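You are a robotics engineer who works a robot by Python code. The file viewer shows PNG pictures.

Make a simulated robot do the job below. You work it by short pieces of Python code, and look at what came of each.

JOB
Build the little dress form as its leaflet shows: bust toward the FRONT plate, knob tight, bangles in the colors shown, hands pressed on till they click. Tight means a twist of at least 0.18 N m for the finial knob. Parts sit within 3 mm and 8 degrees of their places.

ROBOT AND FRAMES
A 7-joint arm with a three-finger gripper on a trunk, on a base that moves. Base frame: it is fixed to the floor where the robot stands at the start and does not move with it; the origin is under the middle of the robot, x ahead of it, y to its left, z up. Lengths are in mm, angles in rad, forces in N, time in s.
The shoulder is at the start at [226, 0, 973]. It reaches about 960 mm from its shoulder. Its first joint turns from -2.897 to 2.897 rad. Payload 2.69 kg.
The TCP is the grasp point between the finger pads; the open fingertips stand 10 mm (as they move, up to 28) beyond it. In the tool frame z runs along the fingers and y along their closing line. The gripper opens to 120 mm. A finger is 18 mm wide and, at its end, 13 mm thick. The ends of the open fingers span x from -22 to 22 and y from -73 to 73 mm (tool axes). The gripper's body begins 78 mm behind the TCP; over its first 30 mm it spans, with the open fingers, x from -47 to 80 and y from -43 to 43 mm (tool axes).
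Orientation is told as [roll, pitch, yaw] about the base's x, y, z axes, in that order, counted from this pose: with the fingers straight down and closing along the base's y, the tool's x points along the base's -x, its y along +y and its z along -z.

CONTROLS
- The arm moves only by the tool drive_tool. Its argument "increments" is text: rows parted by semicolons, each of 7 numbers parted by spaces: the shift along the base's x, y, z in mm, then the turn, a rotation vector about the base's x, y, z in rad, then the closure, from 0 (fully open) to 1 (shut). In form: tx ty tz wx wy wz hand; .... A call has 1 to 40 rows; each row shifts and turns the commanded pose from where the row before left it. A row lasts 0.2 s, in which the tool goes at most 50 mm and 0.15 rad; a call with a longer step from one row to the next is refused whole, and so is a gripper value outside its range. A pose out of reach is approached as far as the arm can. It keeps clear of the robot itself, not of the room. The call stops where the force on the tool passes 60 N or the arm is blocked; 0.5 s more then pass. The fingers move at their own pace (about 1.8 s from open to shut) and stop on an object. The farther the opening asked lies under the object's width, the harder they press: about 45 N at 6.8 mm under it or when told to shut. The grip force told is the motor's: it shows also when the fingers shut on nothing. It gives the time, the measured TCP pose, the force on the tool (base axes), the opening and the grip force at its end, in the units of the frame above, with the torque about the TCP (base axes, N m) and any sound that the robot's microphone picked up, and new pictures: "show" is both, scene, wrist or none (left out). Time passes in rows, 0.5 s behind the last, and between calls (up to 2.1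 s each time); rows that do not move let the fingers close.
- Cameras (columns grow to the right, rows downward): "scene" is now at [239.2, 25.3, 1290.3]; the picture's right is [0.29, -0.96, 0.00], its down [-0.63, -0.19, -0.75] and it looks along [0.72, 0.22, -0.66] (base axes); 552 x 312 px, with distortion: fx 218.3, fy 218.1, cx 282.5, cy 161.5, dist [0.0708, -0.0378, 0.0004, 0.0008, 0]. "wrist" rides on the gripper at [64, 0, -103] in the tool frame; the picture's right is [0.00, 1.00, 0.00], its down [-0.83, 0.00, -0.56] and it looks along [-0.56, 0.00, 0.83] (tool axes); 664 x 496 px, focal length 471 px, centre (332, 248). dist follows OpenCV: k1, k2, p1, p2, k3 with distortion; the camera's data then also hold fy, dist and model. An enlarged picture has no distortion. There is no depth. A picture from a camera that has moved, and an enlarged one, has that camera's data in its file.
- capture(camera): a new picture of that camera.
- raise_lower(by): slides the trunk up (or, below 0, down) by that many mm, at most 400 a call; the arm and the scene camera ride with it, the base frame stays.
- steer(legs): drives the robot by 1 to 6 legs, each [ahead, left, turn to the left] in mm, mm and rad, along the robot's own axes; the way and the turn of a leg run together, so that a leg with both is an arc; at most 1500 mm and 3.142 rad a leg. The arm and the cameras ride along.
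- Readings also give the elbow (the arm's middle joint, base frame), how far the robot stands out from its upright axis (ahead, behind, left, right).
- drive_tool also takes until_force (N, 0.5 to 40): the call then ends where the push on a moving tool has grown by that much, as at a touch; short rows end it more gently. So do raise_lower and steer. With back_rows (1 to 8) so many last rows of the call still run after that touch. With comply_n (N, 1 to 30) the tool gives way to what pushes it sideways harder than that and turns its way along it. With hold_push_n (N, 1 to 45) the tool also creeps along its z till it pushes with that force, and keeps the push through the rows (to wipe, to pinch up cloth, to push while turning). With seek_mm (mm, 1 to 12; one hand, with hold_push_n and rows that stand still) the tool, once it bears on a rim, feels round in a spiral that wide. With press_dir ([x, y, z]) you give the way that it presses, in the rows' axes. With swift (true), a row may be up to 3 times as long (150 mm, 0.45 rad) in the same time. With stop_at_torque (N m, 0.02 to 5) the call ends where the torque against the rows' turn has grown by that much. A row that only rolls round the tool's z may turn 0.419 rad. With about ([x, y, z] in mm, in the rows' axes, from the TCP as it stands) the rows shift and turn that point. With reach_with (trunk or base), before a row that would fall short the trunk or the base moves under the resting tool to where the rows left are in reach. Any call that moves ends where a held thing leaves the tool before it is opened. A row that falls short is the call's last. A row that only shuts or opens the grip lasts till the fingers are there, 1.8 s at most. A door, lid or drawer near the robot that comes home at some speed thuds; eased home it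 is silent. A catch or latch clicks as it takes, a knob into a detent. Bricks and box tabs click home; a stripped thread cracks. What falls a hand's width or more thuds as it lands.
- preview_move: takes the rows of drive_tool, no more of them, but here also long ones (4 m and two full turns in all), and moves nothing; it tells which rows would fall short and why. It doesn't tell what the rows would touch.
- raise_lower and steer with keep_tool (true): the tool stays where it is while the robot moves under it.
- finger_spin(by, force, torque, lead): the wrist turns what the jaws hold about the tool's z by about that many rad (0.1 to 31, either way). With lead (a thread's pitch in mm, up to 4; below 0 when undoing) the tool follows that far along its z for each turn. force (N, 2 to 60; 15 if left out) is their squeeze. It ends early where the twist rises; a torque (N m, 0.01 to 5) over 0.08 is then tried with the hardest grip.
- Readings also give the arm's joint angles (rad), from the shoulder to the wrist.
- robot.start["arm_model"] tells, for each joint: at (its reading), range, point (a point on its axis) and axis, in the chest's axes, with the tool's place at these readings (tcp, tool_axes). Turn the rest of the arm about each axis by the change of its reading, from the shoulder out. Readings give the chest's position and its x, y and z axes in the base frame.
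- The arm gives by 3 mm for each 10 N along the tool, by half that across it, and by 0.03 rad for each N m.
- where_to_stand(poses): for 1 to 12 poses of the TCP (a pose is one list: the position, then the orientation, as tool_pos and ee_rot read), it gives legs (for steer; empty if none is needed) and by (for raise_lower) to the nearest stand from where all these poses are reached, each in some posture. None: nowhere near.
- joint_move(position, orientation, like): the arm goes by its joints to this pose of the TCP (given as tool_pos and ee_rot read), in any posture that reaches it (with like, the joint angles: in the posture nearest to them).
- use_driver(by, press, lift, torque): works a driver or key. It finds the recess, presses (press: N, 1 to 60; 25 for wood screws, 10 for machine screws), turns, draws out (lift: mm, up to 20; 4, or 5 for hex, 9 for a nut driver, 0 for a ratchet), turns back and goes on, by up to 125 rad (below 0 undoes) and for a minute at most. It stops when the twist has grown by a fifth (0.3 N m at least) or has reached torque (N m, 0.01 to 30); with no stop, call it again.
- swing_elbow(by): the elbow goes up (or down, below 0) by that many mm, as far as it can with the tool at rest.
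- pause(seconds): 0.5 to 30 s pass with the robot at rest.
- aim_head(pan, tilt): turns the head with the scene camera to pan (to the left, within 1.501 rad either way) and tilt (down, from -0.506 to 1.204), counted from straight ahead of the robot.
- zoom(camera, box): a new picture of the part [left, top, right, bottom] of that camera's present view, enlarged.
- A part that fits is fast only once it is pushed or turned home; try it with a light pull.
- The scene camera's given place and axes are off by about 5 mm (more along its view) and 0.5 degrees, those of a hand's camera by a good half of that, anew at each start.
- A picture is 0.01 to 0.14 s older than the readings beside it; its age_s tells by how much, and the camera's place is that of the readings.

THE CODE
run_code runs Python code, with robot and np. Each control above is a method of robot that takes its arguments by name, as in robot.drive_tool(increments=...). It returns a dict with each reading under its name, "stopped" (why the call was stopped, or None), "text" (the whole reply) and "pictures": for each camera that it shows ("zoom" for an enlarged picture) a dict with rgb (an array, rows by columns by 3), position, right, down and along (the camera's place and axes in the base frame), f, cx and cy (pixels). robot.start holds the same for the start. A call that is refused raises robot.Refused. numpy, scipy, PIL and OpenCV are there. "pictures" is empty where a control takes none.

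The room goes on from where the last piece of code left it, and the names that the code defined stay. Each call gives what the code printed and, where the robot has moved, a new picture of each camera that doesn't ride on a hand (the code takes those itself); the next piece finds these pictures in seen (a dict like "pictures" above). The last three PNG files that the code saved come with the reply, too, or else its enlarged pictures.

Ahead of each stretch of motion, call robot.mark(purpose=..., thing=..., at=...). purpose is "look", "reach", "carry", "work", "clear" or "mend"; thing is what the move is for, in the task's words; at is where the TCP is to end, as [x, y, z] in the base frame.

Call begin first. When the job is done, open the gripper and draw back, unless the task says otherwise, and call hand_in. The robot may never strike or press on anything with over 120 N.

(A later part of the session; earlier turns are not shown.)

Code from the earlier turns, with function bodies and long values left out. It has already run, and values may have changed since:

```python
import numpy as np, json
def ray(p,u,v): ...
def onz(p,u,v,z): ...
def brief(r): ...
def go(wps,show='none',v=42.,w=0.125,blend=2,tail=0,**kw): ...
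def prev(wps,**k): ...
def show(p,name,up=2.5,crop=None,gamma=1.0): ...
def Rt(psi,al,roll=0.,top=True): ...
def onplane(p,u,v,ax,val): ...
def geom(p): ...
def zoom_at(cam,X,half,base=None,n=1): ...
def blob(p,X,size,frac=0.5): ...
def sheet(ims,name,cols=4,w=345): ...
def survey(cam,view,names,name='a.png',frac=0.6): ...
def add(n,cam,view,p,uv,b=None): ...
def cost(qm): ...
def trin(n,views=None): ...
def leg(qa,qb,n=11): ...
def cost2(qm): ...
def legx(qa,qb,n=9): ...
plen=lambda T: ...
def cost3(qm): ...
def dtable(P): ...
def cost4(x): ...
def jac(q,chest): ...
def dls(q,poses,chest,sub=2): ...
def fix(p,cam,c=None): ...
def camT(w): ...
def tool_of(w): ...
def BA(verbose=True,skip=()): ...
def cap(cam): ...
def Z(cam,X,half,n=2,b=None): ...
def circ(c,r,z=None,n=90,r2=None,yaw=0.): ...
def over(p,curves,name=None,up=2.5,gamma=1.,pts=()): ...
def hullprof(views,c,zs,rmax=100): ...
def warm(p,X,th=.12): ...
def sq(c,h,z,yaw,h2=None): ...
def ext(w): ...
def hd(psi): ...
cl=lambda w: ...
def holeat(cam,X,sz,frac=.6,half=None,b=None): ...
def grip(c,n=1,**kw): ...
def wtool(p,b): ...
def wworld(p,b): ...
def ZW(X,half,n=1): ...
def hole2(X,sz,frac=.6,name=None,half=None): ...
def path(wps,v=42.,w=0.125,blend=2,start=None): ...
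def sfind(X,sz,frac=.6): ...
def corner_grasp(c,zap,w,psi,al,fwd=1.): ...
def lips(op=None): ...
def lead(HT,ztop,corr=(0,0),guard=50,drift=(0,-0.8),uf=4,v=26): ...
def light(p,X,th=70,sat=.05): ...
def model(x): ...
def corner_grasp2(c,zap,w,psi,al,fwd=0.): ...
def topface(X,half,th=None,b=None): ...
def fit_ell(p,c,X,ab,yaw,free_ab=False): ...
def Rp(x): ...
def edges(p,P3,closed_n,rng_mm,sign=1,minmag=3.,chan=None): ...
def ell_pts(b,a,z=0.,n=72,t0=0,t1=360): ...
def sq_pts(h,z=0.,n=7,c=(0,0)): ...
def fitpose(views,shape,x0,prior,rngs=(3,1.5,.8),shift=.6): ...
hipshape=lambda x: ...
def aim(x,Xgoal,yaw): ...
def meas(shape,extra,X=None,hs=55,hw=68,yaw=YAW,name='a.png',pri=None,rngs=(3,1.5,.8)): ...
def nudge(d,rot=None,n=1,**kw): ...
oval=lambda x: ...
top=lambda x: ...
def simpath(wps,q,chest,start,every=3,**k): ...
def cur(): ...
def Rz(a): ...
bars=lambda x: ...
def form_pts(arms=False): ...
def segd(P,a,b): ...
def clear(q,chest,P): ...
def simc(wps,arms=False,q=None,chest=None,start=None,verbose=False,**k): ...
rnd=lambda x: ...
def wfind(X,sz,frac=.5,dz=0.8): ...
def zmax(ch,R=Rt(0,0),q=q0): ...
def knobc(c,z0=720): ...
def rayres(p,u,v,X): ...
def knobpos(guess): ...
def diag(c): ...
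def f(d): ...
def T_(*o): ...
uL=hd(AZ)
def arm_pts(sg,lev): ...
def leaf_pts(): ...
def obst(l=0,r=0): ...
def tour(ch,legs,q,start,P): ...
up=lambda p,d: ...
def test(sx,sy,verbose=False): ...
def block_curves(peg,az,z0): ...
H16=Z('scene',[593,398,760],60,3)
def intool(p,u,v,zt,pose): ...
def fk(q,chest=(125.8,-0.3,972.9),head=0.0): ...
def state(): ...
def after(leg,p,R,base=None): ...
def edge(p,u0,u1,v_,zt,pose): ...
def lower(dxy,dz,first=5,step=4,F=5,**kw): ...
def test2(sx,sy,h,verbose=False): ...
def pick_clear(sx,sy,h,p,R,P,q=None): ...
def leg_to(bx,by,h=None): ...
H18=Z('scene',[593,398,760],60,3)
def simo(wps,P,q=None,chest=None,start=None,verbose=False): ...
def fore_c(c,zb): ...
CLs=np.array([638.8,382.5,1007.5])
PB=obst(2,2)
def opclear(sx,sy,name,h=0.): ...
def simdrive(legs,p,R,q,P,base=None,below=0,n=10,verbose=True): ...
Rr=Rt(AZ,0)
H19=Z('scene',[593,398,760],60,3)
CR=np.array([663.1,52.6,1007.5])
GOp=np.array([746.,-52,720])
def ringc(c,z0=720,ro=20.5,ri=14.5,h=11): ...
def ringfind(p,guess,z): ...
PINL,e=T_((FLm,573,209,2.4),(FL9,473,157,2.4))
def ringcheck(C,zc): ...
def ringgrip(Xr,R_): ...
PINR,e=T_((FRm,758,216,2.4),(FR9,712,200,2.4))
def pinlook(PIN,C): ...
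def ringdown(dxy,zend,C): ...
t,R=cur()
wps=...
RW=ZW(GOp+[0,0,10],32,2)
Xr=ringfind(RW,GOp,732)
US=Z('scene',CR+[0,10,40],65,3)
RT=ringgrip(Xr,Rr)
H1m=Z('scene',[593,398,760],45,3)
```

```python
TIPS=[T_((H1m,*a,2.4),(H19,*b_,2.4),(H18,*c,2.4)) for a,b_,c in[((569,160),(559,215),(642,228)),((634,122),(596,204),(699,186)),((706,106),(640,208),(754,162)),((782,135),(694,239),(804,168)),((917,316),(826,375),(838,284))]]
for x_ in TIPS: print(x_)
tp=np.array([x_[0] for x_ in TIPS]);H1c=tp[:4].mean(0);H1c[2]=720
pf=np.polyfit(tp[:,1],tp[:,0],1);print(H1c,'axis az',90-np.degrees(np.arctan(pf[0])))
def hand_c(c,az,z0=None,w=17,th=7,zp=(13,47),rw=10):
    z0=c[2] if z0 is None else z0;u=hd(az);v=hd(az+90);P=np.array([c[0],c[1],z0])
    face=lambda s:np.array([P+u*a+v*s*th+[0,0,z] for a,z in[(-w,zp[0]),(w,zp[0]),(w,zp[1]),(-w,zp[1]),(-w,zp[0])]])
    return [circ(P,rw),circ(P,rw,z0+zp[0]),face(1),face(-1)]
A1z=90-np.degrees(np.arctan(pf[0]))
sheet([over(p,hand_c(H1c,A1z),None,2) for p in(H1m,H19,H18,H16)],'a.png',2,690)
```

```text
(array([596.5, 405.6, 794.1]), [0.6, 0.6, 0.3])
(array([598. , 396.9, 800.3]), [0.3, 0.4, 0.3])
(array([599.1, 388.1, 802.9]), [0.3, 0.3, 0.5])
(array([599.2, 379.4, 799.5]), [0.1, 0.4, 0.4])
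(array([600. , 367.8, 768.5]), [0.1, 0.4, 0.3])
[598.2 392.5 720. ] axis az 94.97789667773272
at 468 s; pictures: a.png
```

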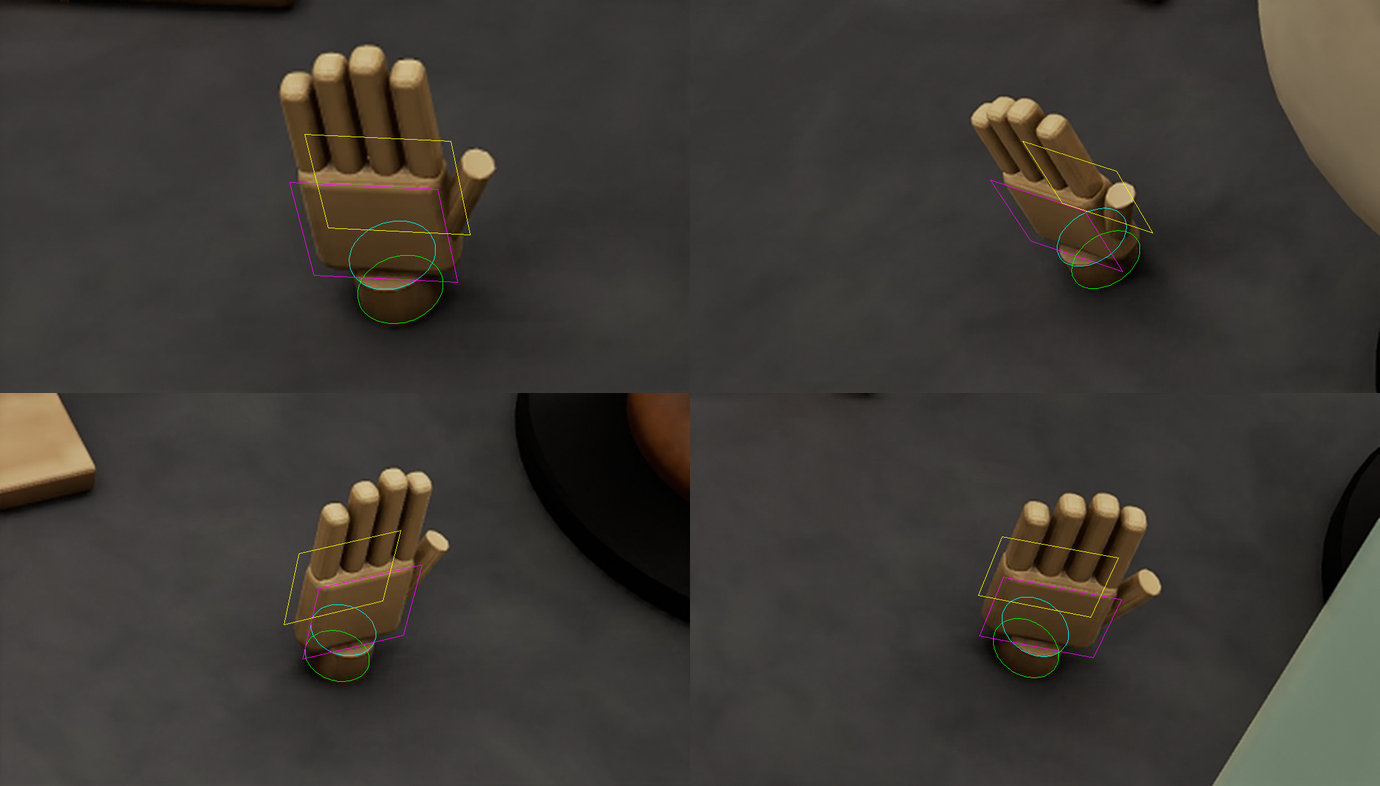

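```python
t,R=cur();WHp=np.array([613.2,675.8,720])
wA=[(t+[0,-3,70],None,None,30),([735,-62,1020],None,None),([640,-50,1110],None,None),([505,90,1142],None,None)]
qa,ea=simo(wA,PB);prev(wA)
for (sx,sy,h) in[(110,310,-0.25),(100,330,-0.3)]:
    print('STAND',sx,sy,h)
    lg=leg_to(sx-226*np.cos(h),sy-226*np.sin(h),h)
    pp,RR_,ch,bs=simdrive([lg],ea[0],ea[1],qa,PB,below=30,verbose=False);print(pp)
    q_,e_=simo([([590,375,1146],Rr,None),(up(PINL,40),None,None),(up(CLs,44),None,None)],PB,q=qa,chest=ch,start=(pp,RR_,0))
    q_,e_=simo([(up(CLs,90)+50*uL,None,None),([610,600,1000],None,None),(up(WHp,170),None,None),(up(WHp,31),None,None)],PB,q=q_,chest=ch,start=e_)
    q_,e_=simo([(up(WHp,170),None,None),([520,470,1080],None,None),([510,220,1140],None,None),([590,60,1146],None,None),(up(PINR,40),None,None),(up(CR,44),None,None)],PB,q=q_,chest=ch,start=e_)
    Rh=Rt(A1z-180,24,top=False);cH=H1c+[0,0,31];tH=cH-14*Rh[:,2]
    q_,e_=simo([(up(CR,137)-20*uL,None,None),([560,50,1140],None,None),([480,230,1080],None,None),([505,410,920],Rh,None),(tH-90*Rh[:,2]-[25,0,0],None,None),(tH-60*Rh[:,2],None,None),(tH,None,None)],PB,q=q_,chest=ch,start=e_)
    tP=PINR+[0,0,5+31]-14*Rh[:,2]
    q_,e_=simo([(tH+[-5,0,30],None,None),([510,400,880],None,None),([480,230,1080],None,None),([560,60,1160],None,None),(tP,None,None),(tP-[0,0,16],None,None)],PB,q=q_,chest=ch,start=e_)
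```

```text
rows 17 min clearance {'upper': 236, 'fore': 39, 'wrist': 54, 'cam': 34} max ik err 0.2 max q1 1.11 end q [ 1.11  2.13 -1.02  1.79 -0.87  1.89 -0.84] elbow [ 254. -134. 1242.]
17 every row is in reach
STAND 110 310 -0.25
drive min {'upper': 373, 'fore': 203, 'wrist': 126, 'cam': 143, 'tool': 123, 'table': 289}
[ 474.11  222.9  1142.  ]
rows 10 min clearance {'upper': 194, 'fore': 86, 'wrist': 10, 'cam': 67} max ik err 0.1 max q1 1.08 end q [ 0.41  2.04 -1.43  1.43 -1.12  1.76 -0.8 ] elbow [ 383.  141. 1204.]
rows 15 min clearance {'upper': 92, 'fore': 69, 'wrist': 18, 'cam': 78} max ik err 0.2 max q1 0.39 end q [-0.28  1.67 -1.85  1.26 -1.39  1.34 -0.4 ] elbow [ 468.  353. 1062.]
rows 27 min clearance {'upper': 93, 'fore': 71, 'wrist': 10, 'cam': 28} max ik err 0.2 max q1 0.97 end q [ 0.75  1.94 -1.43  1.04 -1.31  1.87 -1.53] elbow [ 320.   48. 1173.]
rows 23 min clearance {'upper': 99, 'fore': 16, 'wrist': 21, 'cam': 39} max ik err 0.2 max q1 1.12 end q [ 0.16  1.87 -1.99  1.75 -1.5   1.5  -0.4 ] elbow [ 442.  199. 1128.]
rows 20 min clearance {'upper': 104, 'fore': 19, 'wrist': 32, 'cam': 25} max ik err 0.2 max q1 1.03 end q [ 0.68  2.1  -1.45  1.12 -1.56  1.95 -1.51] elbow [ 322.   84. 1224.]
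STAND 100 330 -0.3
drive min {'upper': 376, 'fore': 208, 'wrist': 134, 'cam': 145, 'tool': 131, 'table': 290}
[ 459.3   224.81 1142.  ]
rows 11 min clearance {'upper': 201, 'fore': 92, 'wrist': 10, 'cam': 67} max ik err 0.2 max q1 1.09 end q [ 0.38  2.04 -1.44  1.4  -1.13  1.76 -0.85] elbow [ 370.  155. 1203.]
rows 15 min clearance {'upper': 101, 'fore': 76, 'wrist': 18, 'cam': 78} max ik err 0.2 max q1 0.36 end q [-0.28  1.67 -1.85  1.27 -1.39  1.34 -0.42] elbow [ 460.  357. 1063.]
rows 27 min clearance {'upper': 102, 'fore': 78, 'wrist': 10, 'cam': 28} max ik err 0.2 max q1 0.92 end q [ 0.66  1.95 -1.48  0.93 -1.31  1.87 -1.62] elbow [ 320.   78. 1174.]
rows 23 min clearance {'upper': 112, 'fore': 20, 'wrist': 21, 'cam': 39} max ik err 0.2 max q1 1.11 end q [ 0.15  1.87 -2.    1.74 -1.52  1.49 -0.44] elbow [ 428.  207. 1129.]
rows 20 min clearance {'upper': 117, 'fore': 23, 'wrist': 32, 'cam': 25} max ik err 0.2 max q1 0.99 end q [ 0.6   2.1  -1.49  1.03 -1.58  1.92 -1.58] elbow [ 319.  109. 1223.]
at 468 s; pictures: scene
```

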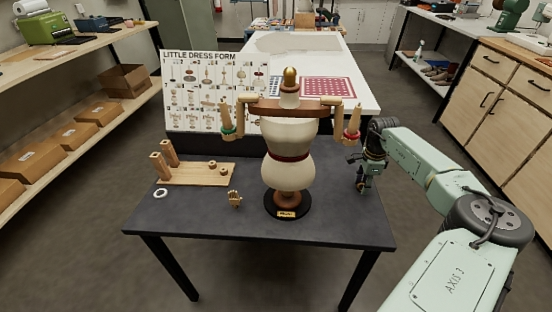

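```python
robot.mark(purpose='carry',thing='gold bangle',at=[638.8,383,1052])
go(wA)
r=brief(robot.steer(legs=[leg_to(100-226*np.cos(.3),330+226*np.sin(.3),-0.3)]))
FLn=Z('scene',CLs+[0,-5,75],45,3)
tg=PINL+[0,0,29+11]-Rr@np.r_[RT[:2],0]
wB=[([580,365,1146],Rr,None),(tg+[-20,0,1],None,None,35),(tg,None,None,20)]
simo(wB,PB);go(wB,tail=1)
RW,US=pinlook(PINL,CLs)
```

```text
t 471.5 pos [503.4, 90.3, 1144.4] rot [0.001, 0.001, -1.491] F [0.3, -0.1, 0.0] T [0.01, 0.04, -0.03] open 42.3 gf 43.5 
 q [1.091, 2.107, -1.009, 1.798, -0.881, 1.906, -0.81] elbow [262.0, -139.1, 1239.9] chest [34.9, 148.9, 1038.1] stopped None
  >> joints allow a turn about the tool's z of: [3.84, -2.269]
t 473.6 pos [457.7, 226.1, 1143.0] rot [0.002, 0.001, -1.645] F [-0.5, 0.2, 0.4] T [-0.04, -0.01, 0.02] open 42.3 gf 43.6 
 q [1.091, 2.107, -1.011, 1.796, -0.881, 1.906, -0.812] elbow [182.2, 34.3, 1236.9] chest [4.0, 355.5, 1039.7] stopped None
rows 9 min clearance {'upper': 212, 'fore': 143, 'wrist': 100, 'cam': 143} max ik err 0.1 max q1 1.06 end q [ 0.28  2.14 -1.41  1.16 -1.08  1.92 -0.93] elbow [ 369.  190. 1240.]
t 475.8 pos [641.0, 383.7, 1144.0] rot [0.002, 0.0, -1.497] F [0.1, -0.6, 0.0] T [-0.01, 0.01, 0.0] open 42.3 gf 43.5 
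 q [0.271, 2.105, -1.342, 1.159, -1.14, 1.962, -0.908] elbow [377.2, 190.8, 1226.5] chest [5.0, 354.5, 1037.6] stopped None
  >> joints allow a turn about the tool's z of: [3.84, -2.094]
ring [ 640.57  384.12 1127.27]
at 476 s; pictures: scene, uw.png, us.png
```

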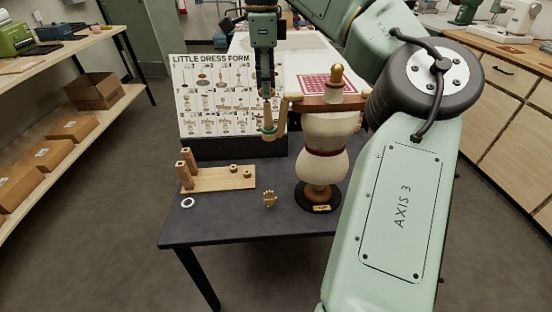

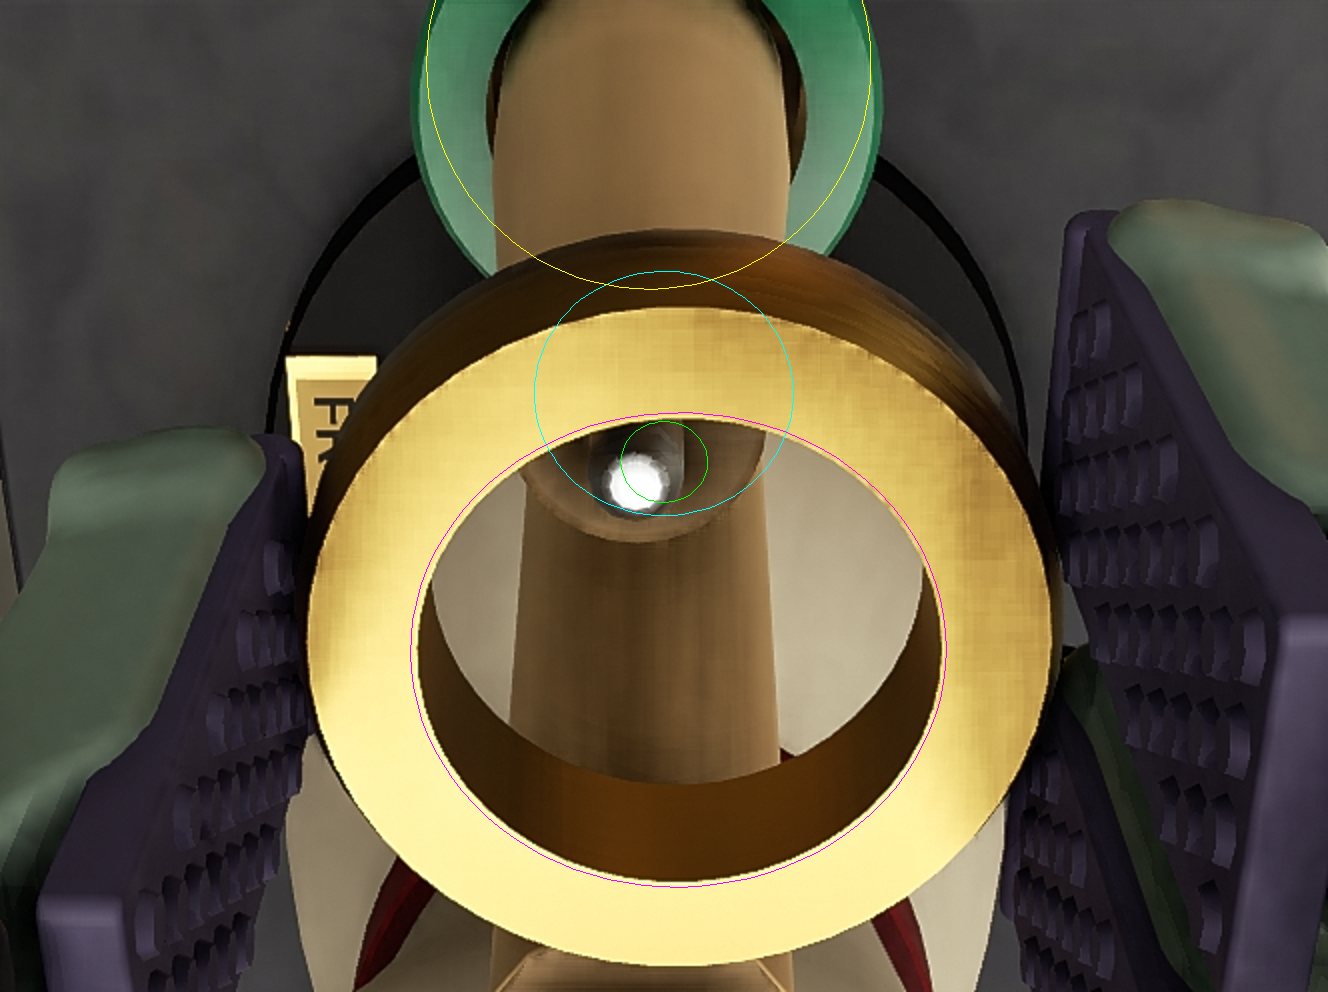

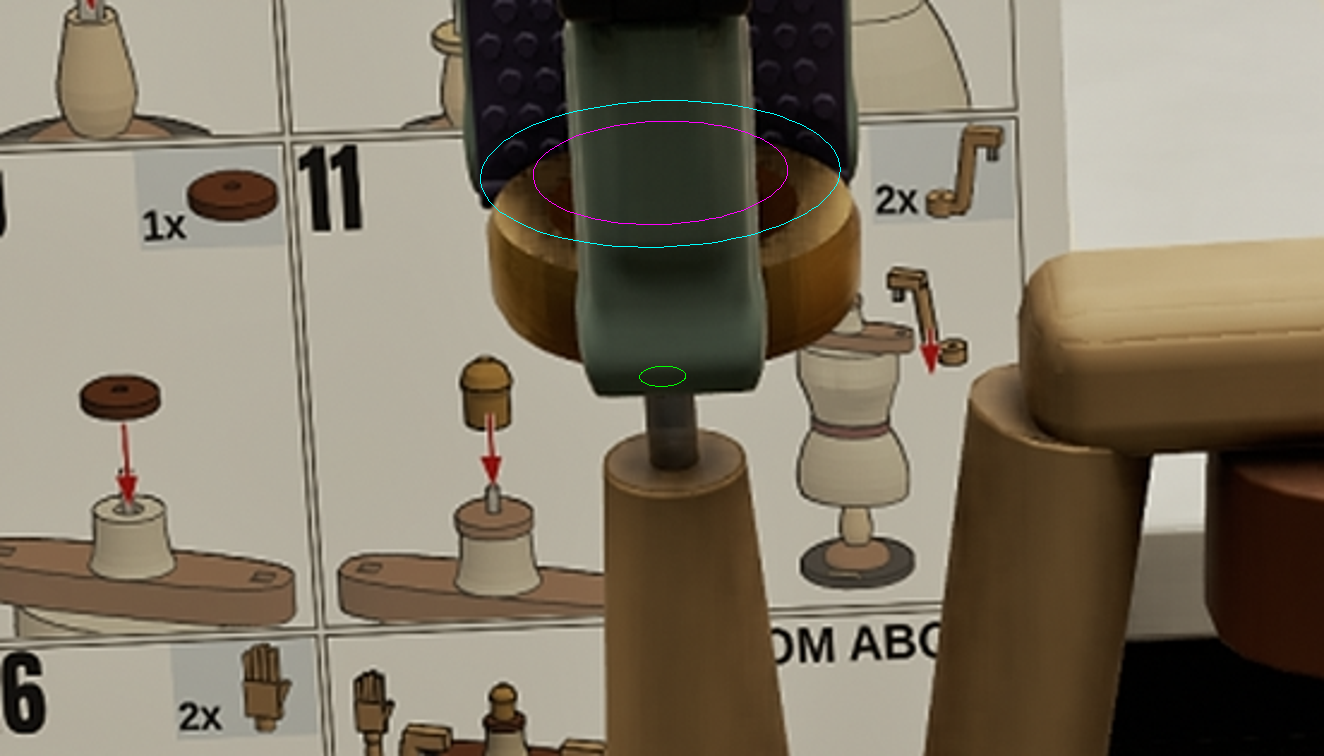

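```python
US,RW=ringdown([-2.3,-0.3],1051.5,CLs)
```

```text
t 477.7 pos [637.7, 384.5, 1089.2] rot [0.002, 0.0, -1.497] F [0.3, 0.4, 0.3] T [0.01, 0.01, 0.01] open 42.3 gf 43.5 
 q [0.337, 2.033, -1.354, 1.323, -1.157, 1.871, -0.843] elbow [374.3, 164.9, 1204.2] chest [5.1, 354.6, 1037.6] stopped None
  >> joints allow a turn about the tool's z of: [3.84, -2.094]
t 479.7 pos [638.6, 386.1, 1051.5] rot [0.002, 0.0, -1.497] F [0.0, -0.1, -0.5] T [0.03, 0.0, 0.01] open 42.3 gf 43.2 
 q [0.36, 1.984, -1.379, 1.401, -1.185, 1.812, -0.815] elbow [379.9, 150.8, 1188.9] chest [5.1, 354.5, 1037.6] stopped None
  >> joints allow a turn about the tool's z of: [3.84, -2.094]
at 480 s; pictures: scene, us.png, uw.png
```

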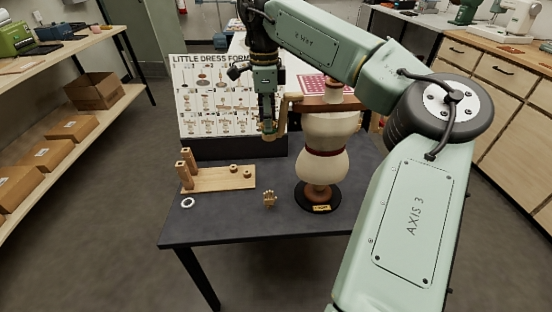

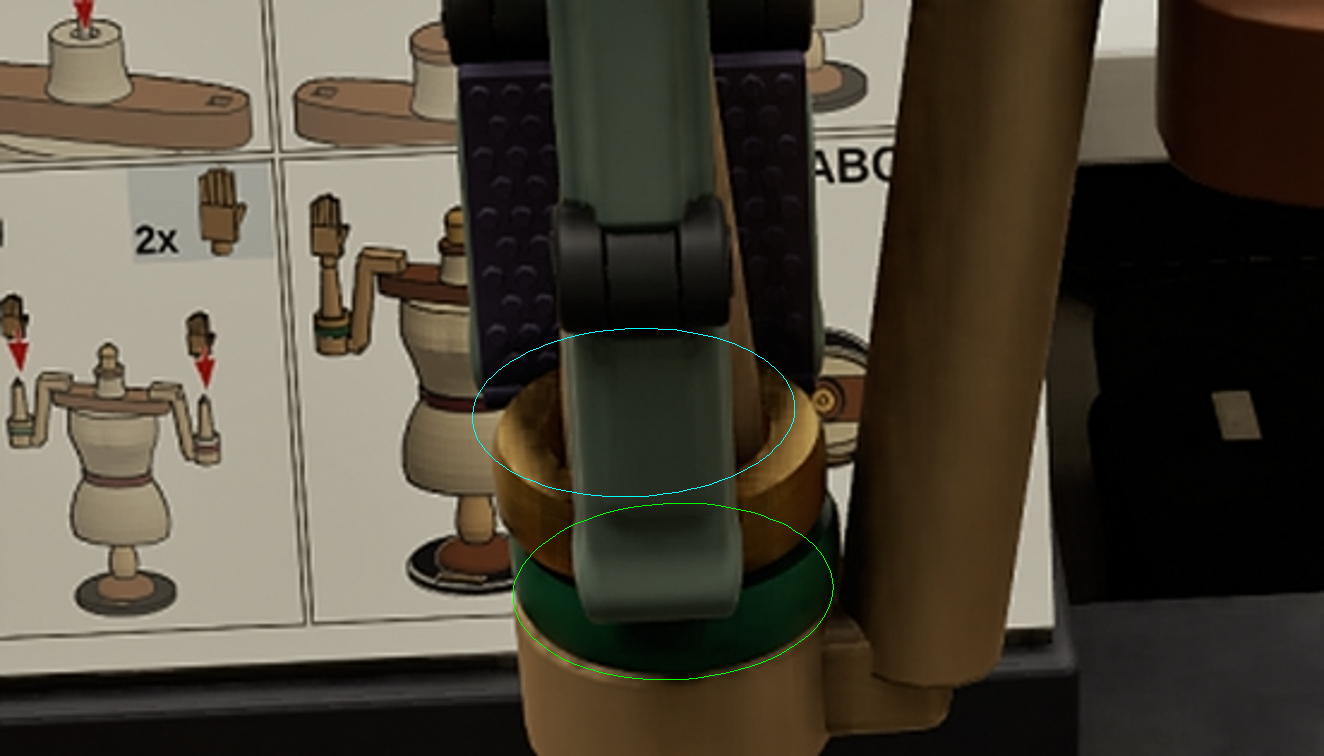

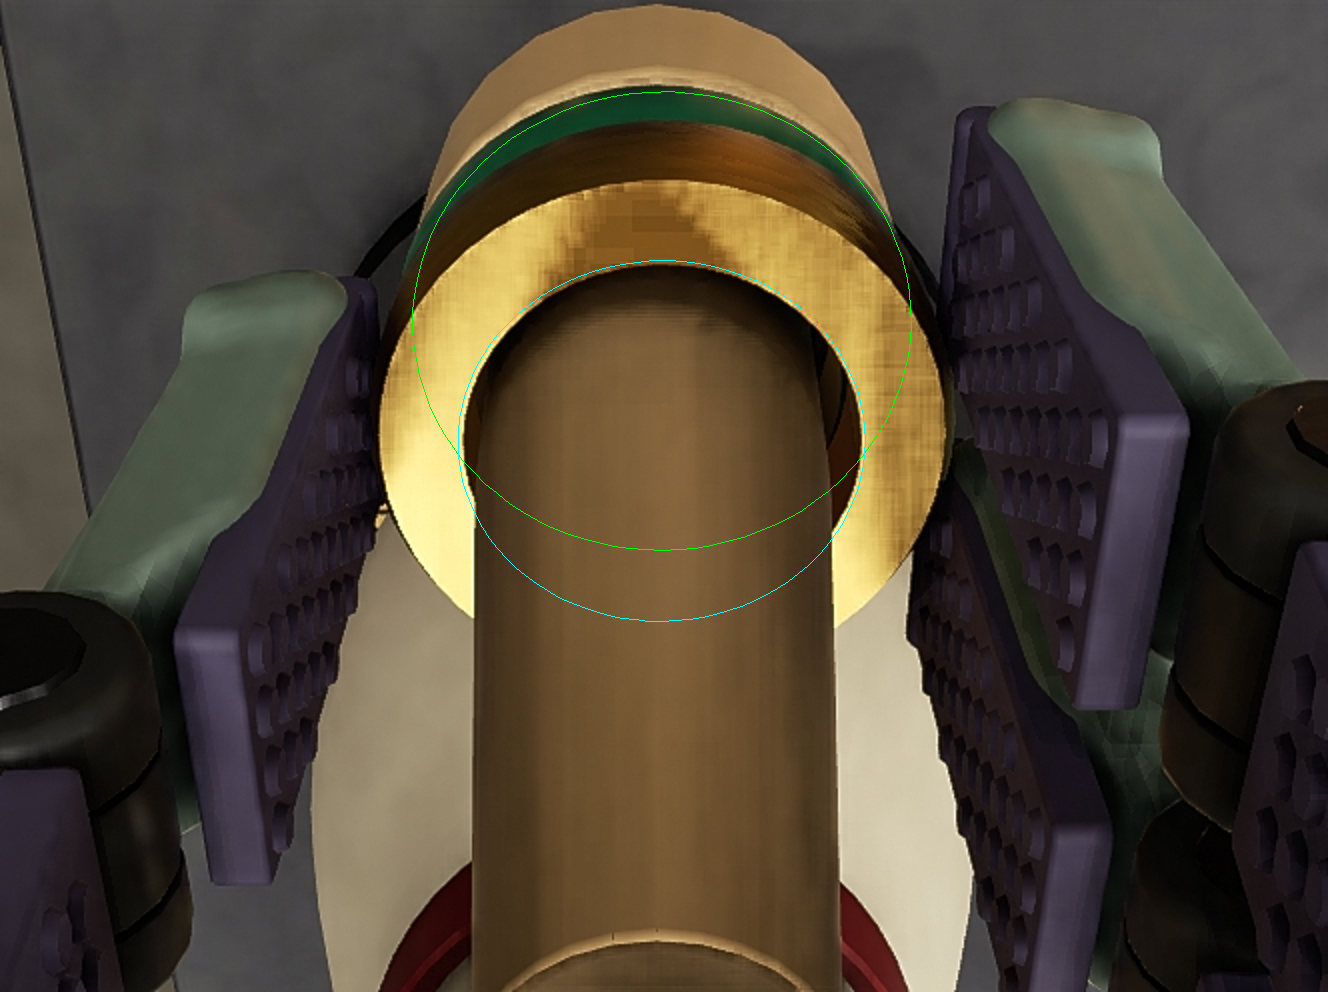

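```python
robot.mark(purpose='clear',thing='gold bangle',at=[634,440,1095])
grip(cl(56))
robot.mark(purpose='reach',thing='white bangle',at=[613.5,675.8,751])
t,R=cur()
wps=[(t+[0,1,22],None,None,20),(t+55*uL+[0,0,42],None,None,35),([600,610,1000],None,cl(52)),(up(WHp,190)+[-15,0,0],None,None),(up(WHp,78)+[-7,0,0],Rt(95,0),None,35)]
simo(wps+[(up(WHp,31),None,None)],PB);prev(wps+[(up(WHp,31),None,None)])
go(wps,tail=1)
RW=ZW(WHp+[0,0,10],32,2);Xr=ringfind(RW,WHp,732);print(Xr);over(RW,ringc(Xr,721),'uw.png',2)
w=cap('wrist');show(w,'w.png',2)
US=Z('scene',CLs+[0,-10,40],65,3);show(US,'us.png',2.4)
```

```text
t 480.5 pos [638.5, 386.1, 1051.6] rot [0.002, 0.0, -1.497] F [0.5, -0.5, -0.8] T [-0.03, -0.01, 0.0] open 56.0 gf 0.0 
 q [0.36, 1.984, -1.379, 1.401, -1.185, 1.812, -0.815] elbow [379.9, 150.8, 1188.9] chest [5.1, 354.5, 1037.6] stopped None
  >> mean force: [-0.15, 0.0, -0.02]
  >> joints allow a turn about the tool's z of: [3.84, -2.094]
rows 17 min clearance {'upper': 96, 'fore': 72, 'wrist': 16, 'cam': 73} max ik err 0.1 max q1 0.35 end q [-0.28  1.63 -1.79  1.26 -1.45  1.38 -0.43] elbow [ 461.  354. 1050.]
17 every row is in reach
t 484.2 pos [604.3, 675.0, 799.2] rot [-0.006, 0.0, -1.48] F [-0.2, 0.3, 0.0] T [-0.02, 0.0, 0.01] open 51.9 gf 0.1 
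 q [-0.26, 1.688, -1.735, 1.311, -1.41, 1.443, -0.412] elbow [462.2, 349.6, 1073.5] chest [5.0, 354.6, 1037.6] stopped None
  >> joints allow a turn about the tool's z of: [3.491, -2.618]
[612.8 677.4 732. ]
at 484 s; pictures: scene, uw.png, w.png, us.png
```

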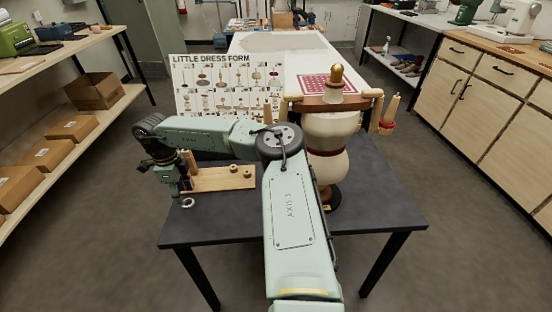

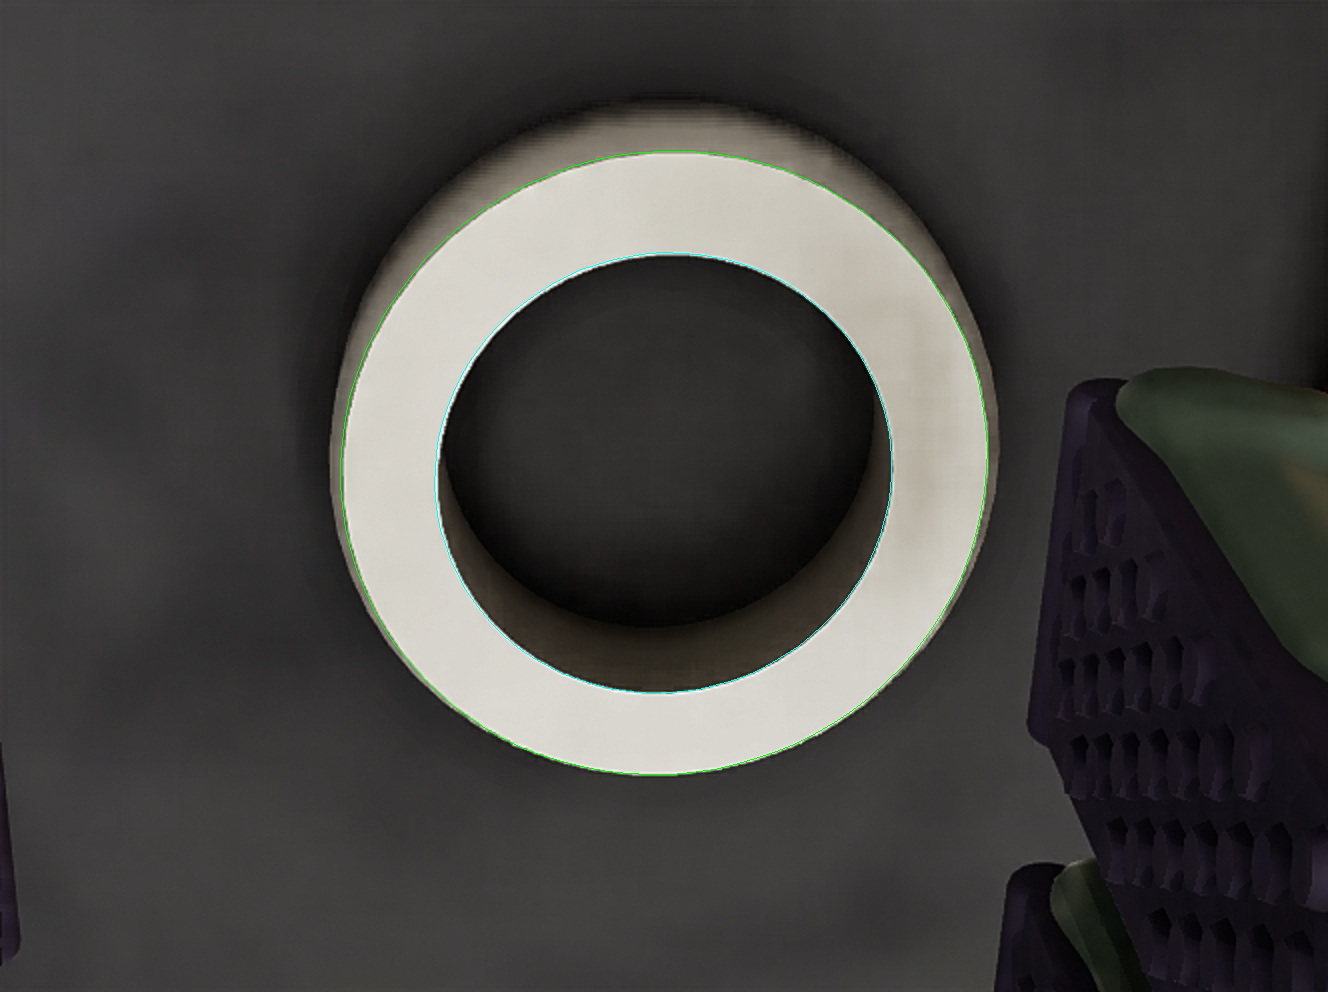

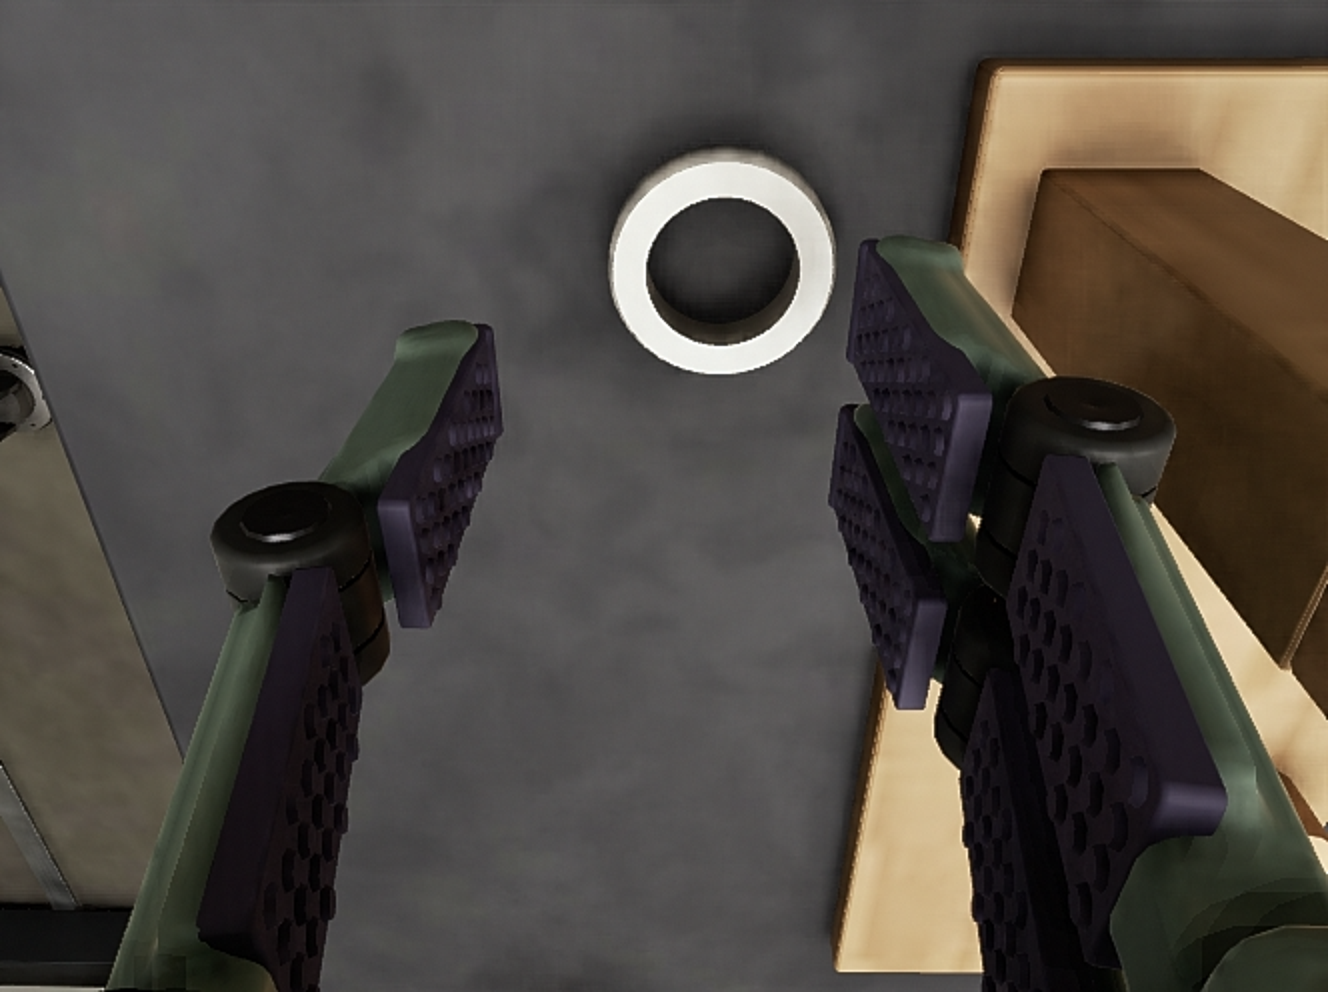

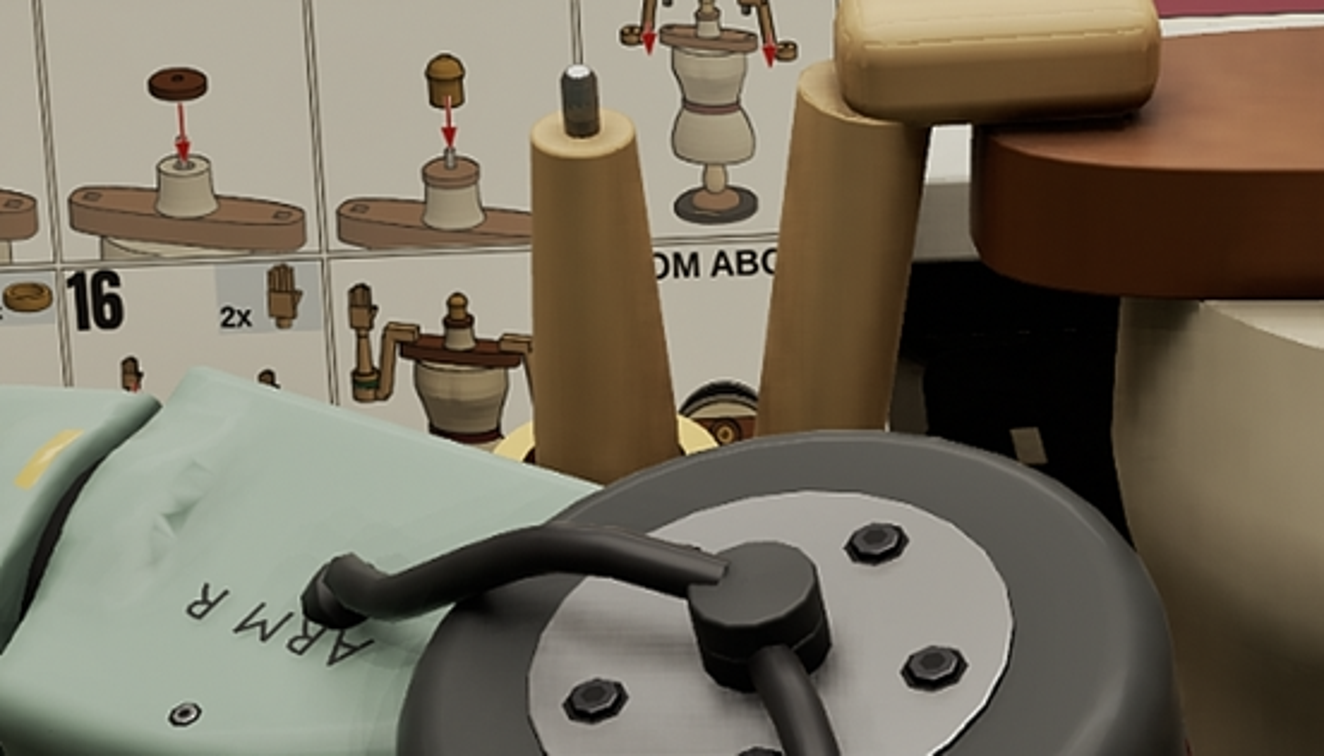

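```python
wf=wworld(fix(w,'wrist'),w);t,R=cur();R95=Rt(95,0)
tg=Xr+R95@[0,0.7,0];tg[2]=750.8
for nm,(u,v) in[('post',(1043,171)),('post',(1013,318)),('board',(985,68))]: print(nm,R95.T@(onz(wf,u/2,v/2,732)-tg))
o,d=ray(wf,1175/2,432/2);o=R.T@(o-t);d=R.T@d;print('knuckle',o+d*(22-o[0])/d[0])
```

```text
post [19.46 54.74 18.8 ]
post [-8.   55.35 18.8 ]
board [35.97 41.33 18.8 ]
knuckle [ 22.    45.12 -27.42]
at 484 s; pictures: none, as the robot has not moved
```

```python
tg=Xr.copy();tg[2]=750.8
r=go([(tg+[0,0,25],R95,cl(48.7),12),(tg,None,None,8)],blend=1,until_force=4)
if not r['stopped']:
    grip(cl(34));t,R=cur();p=ZW(Xr,32,2);c=ringfind(p,Xr,732);RT=R.T@(c-t);print(RT);over(p,ringc(c,721),'uw.png',2)
```

```text
t 486.8 pos [613.9, 677.1, 751.2] rot [0.004, 0.003, -1.49] F [-0.6, 0.4, 0.0] T [-0.01, -0.03, -0.01] open 48.9 gf 0.1 
 q [-0.284, 1.621, -1.782, 1.262, -1.459, 1.382, -0.424] elbow [462.4, 351.8, 1048.2] chest [5.0, 354.5, 1037.6] stopped None
  >> joints allow a turn about the tool's z of: [3.491, -2.443]
t 487.9 pos [613.9, 677.1, 751.1] rot [0.004, 0.003, -1.49] F [-0.1, 0.6, 0.3] T [-0.01, 0.0, 0.01] open 42.2 gf 43.3 
 q [-0.284, 1.621, -1.782, 1.262, -1.459, 1.382, -0.422] elbow [462.4, 351.8, 1048.2] chest [5.1, 354.5, 1037.6] stopped None
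  >> mean force: [-0.15, -0.14, -0.07]
  >> joints allow a turn about the tool's z of: [3.491, -2.443]
[ 0.96 -0.75 18.87]
at 488 s; pictures: scene, uw.png
```

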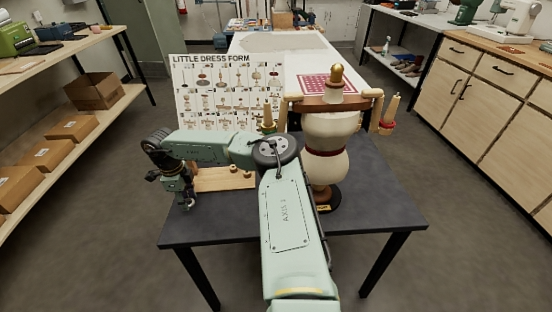

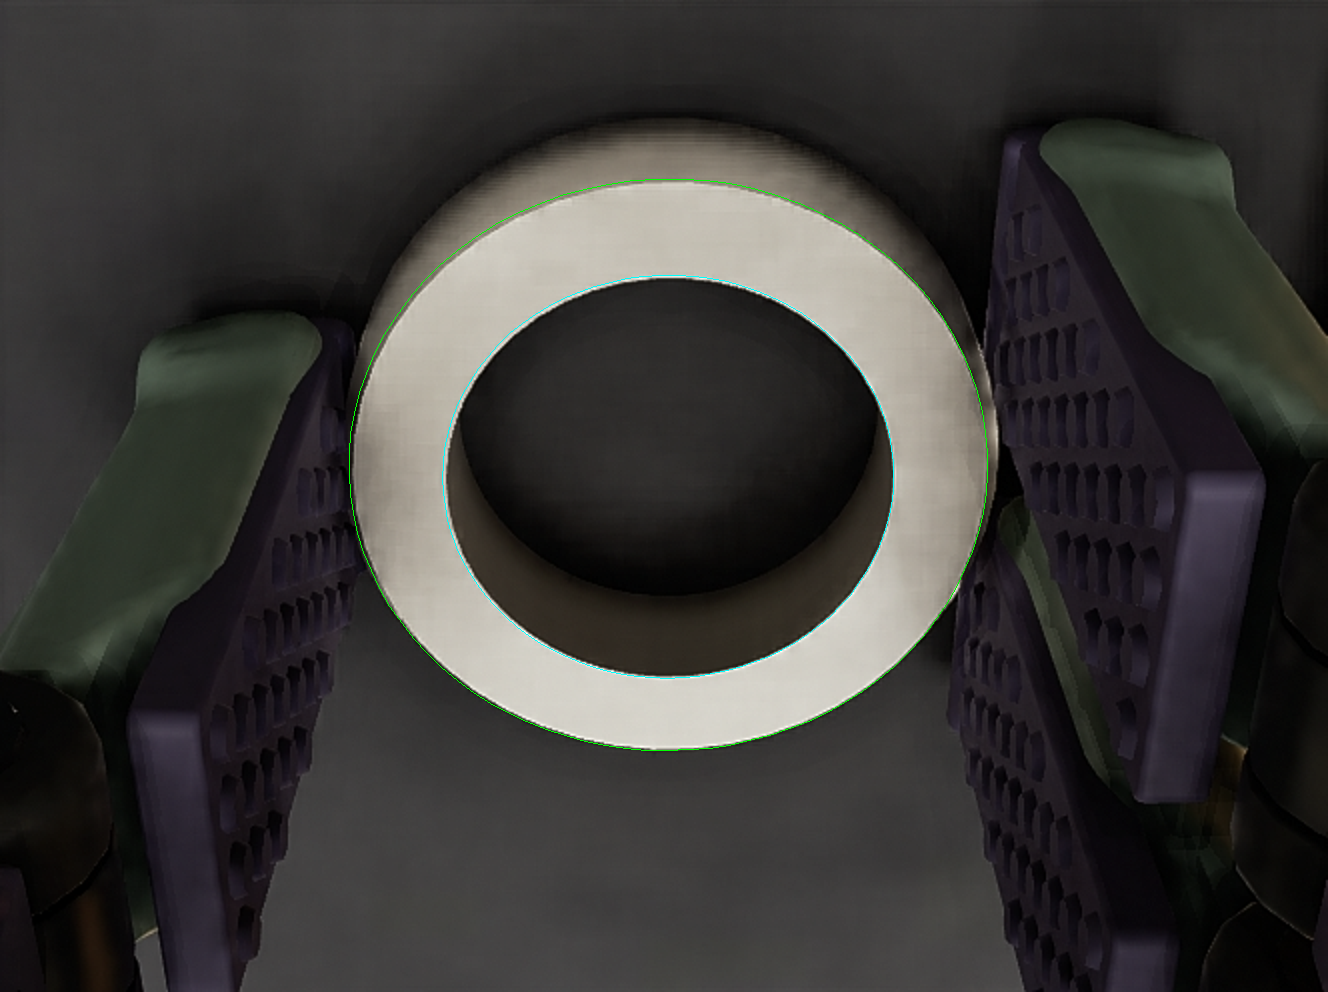

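```python
robot.mark(purpose='carry',thing='white bangle',at=[662.5,53,1053])
t,R=cur()
tg=PINR+[0,0,31+10]-Rr@np.r_[RT[:2],0]
wps=[(t+[-6,0,45],None,None,25),([570,640,920],Rr,None),([515,460,1080],None,None),([510,220,1140],None,None),([590,60,1146],None,None),(tg+[-20,0,1],None,None,35),(tg,None,None,20)]
simo(wps,PB);prev(wps+[(up(CR,44),None,None)])
```

```text
rows 26 min clearance {'upper': 96, 'fore': 73, 'wrist': 86, 'cam': 91} max ik err 0.2 max q1 0.91 end q [ 0.45  2.1  -1.61  0.52 -1.26  2.01 -1.81] elbow [ 352.  138. 1218.]
28 every row is in reach
at 488 s; pictures: scene
```

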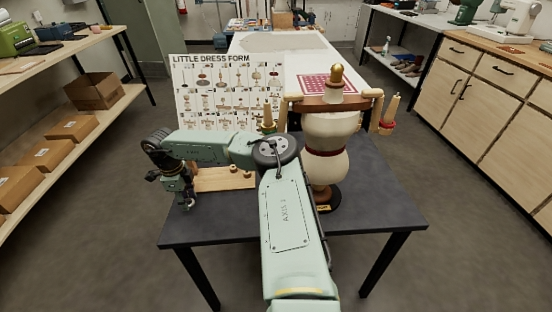

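```python
go(wps,tail=1)
RW,US=pinlook(PINR,CR)
US2=Z('scene',CLs+[0,-10,40],65,3);show(US2,'fl.png',2.4)
H1n=Z('scene',H1c+[0,0,42],50,3)
```

```text
t 493.7 pos [663.4, 51.4, 1144.4] rot [0.0, -0.004, -1.497] F [0.1, -0.5, 0.0] T [0.01, -0.01, -0.01] open 42.2 gf 43.0 
 q [0.459, 2.091, -1.569, 0.538, -1.292, 2.011, -1.805] elbow [351.9, 136.6, 1214.6] chest [4.7, 353.9, 1038.3] stopped None
  >> joints allow a turn about the tool's z of: [4.712, -1.222]
ring [ 663.04   51.93 1125.5 ]
at 494 s; pictures: scene, uw.png, us.png, fl.png
```

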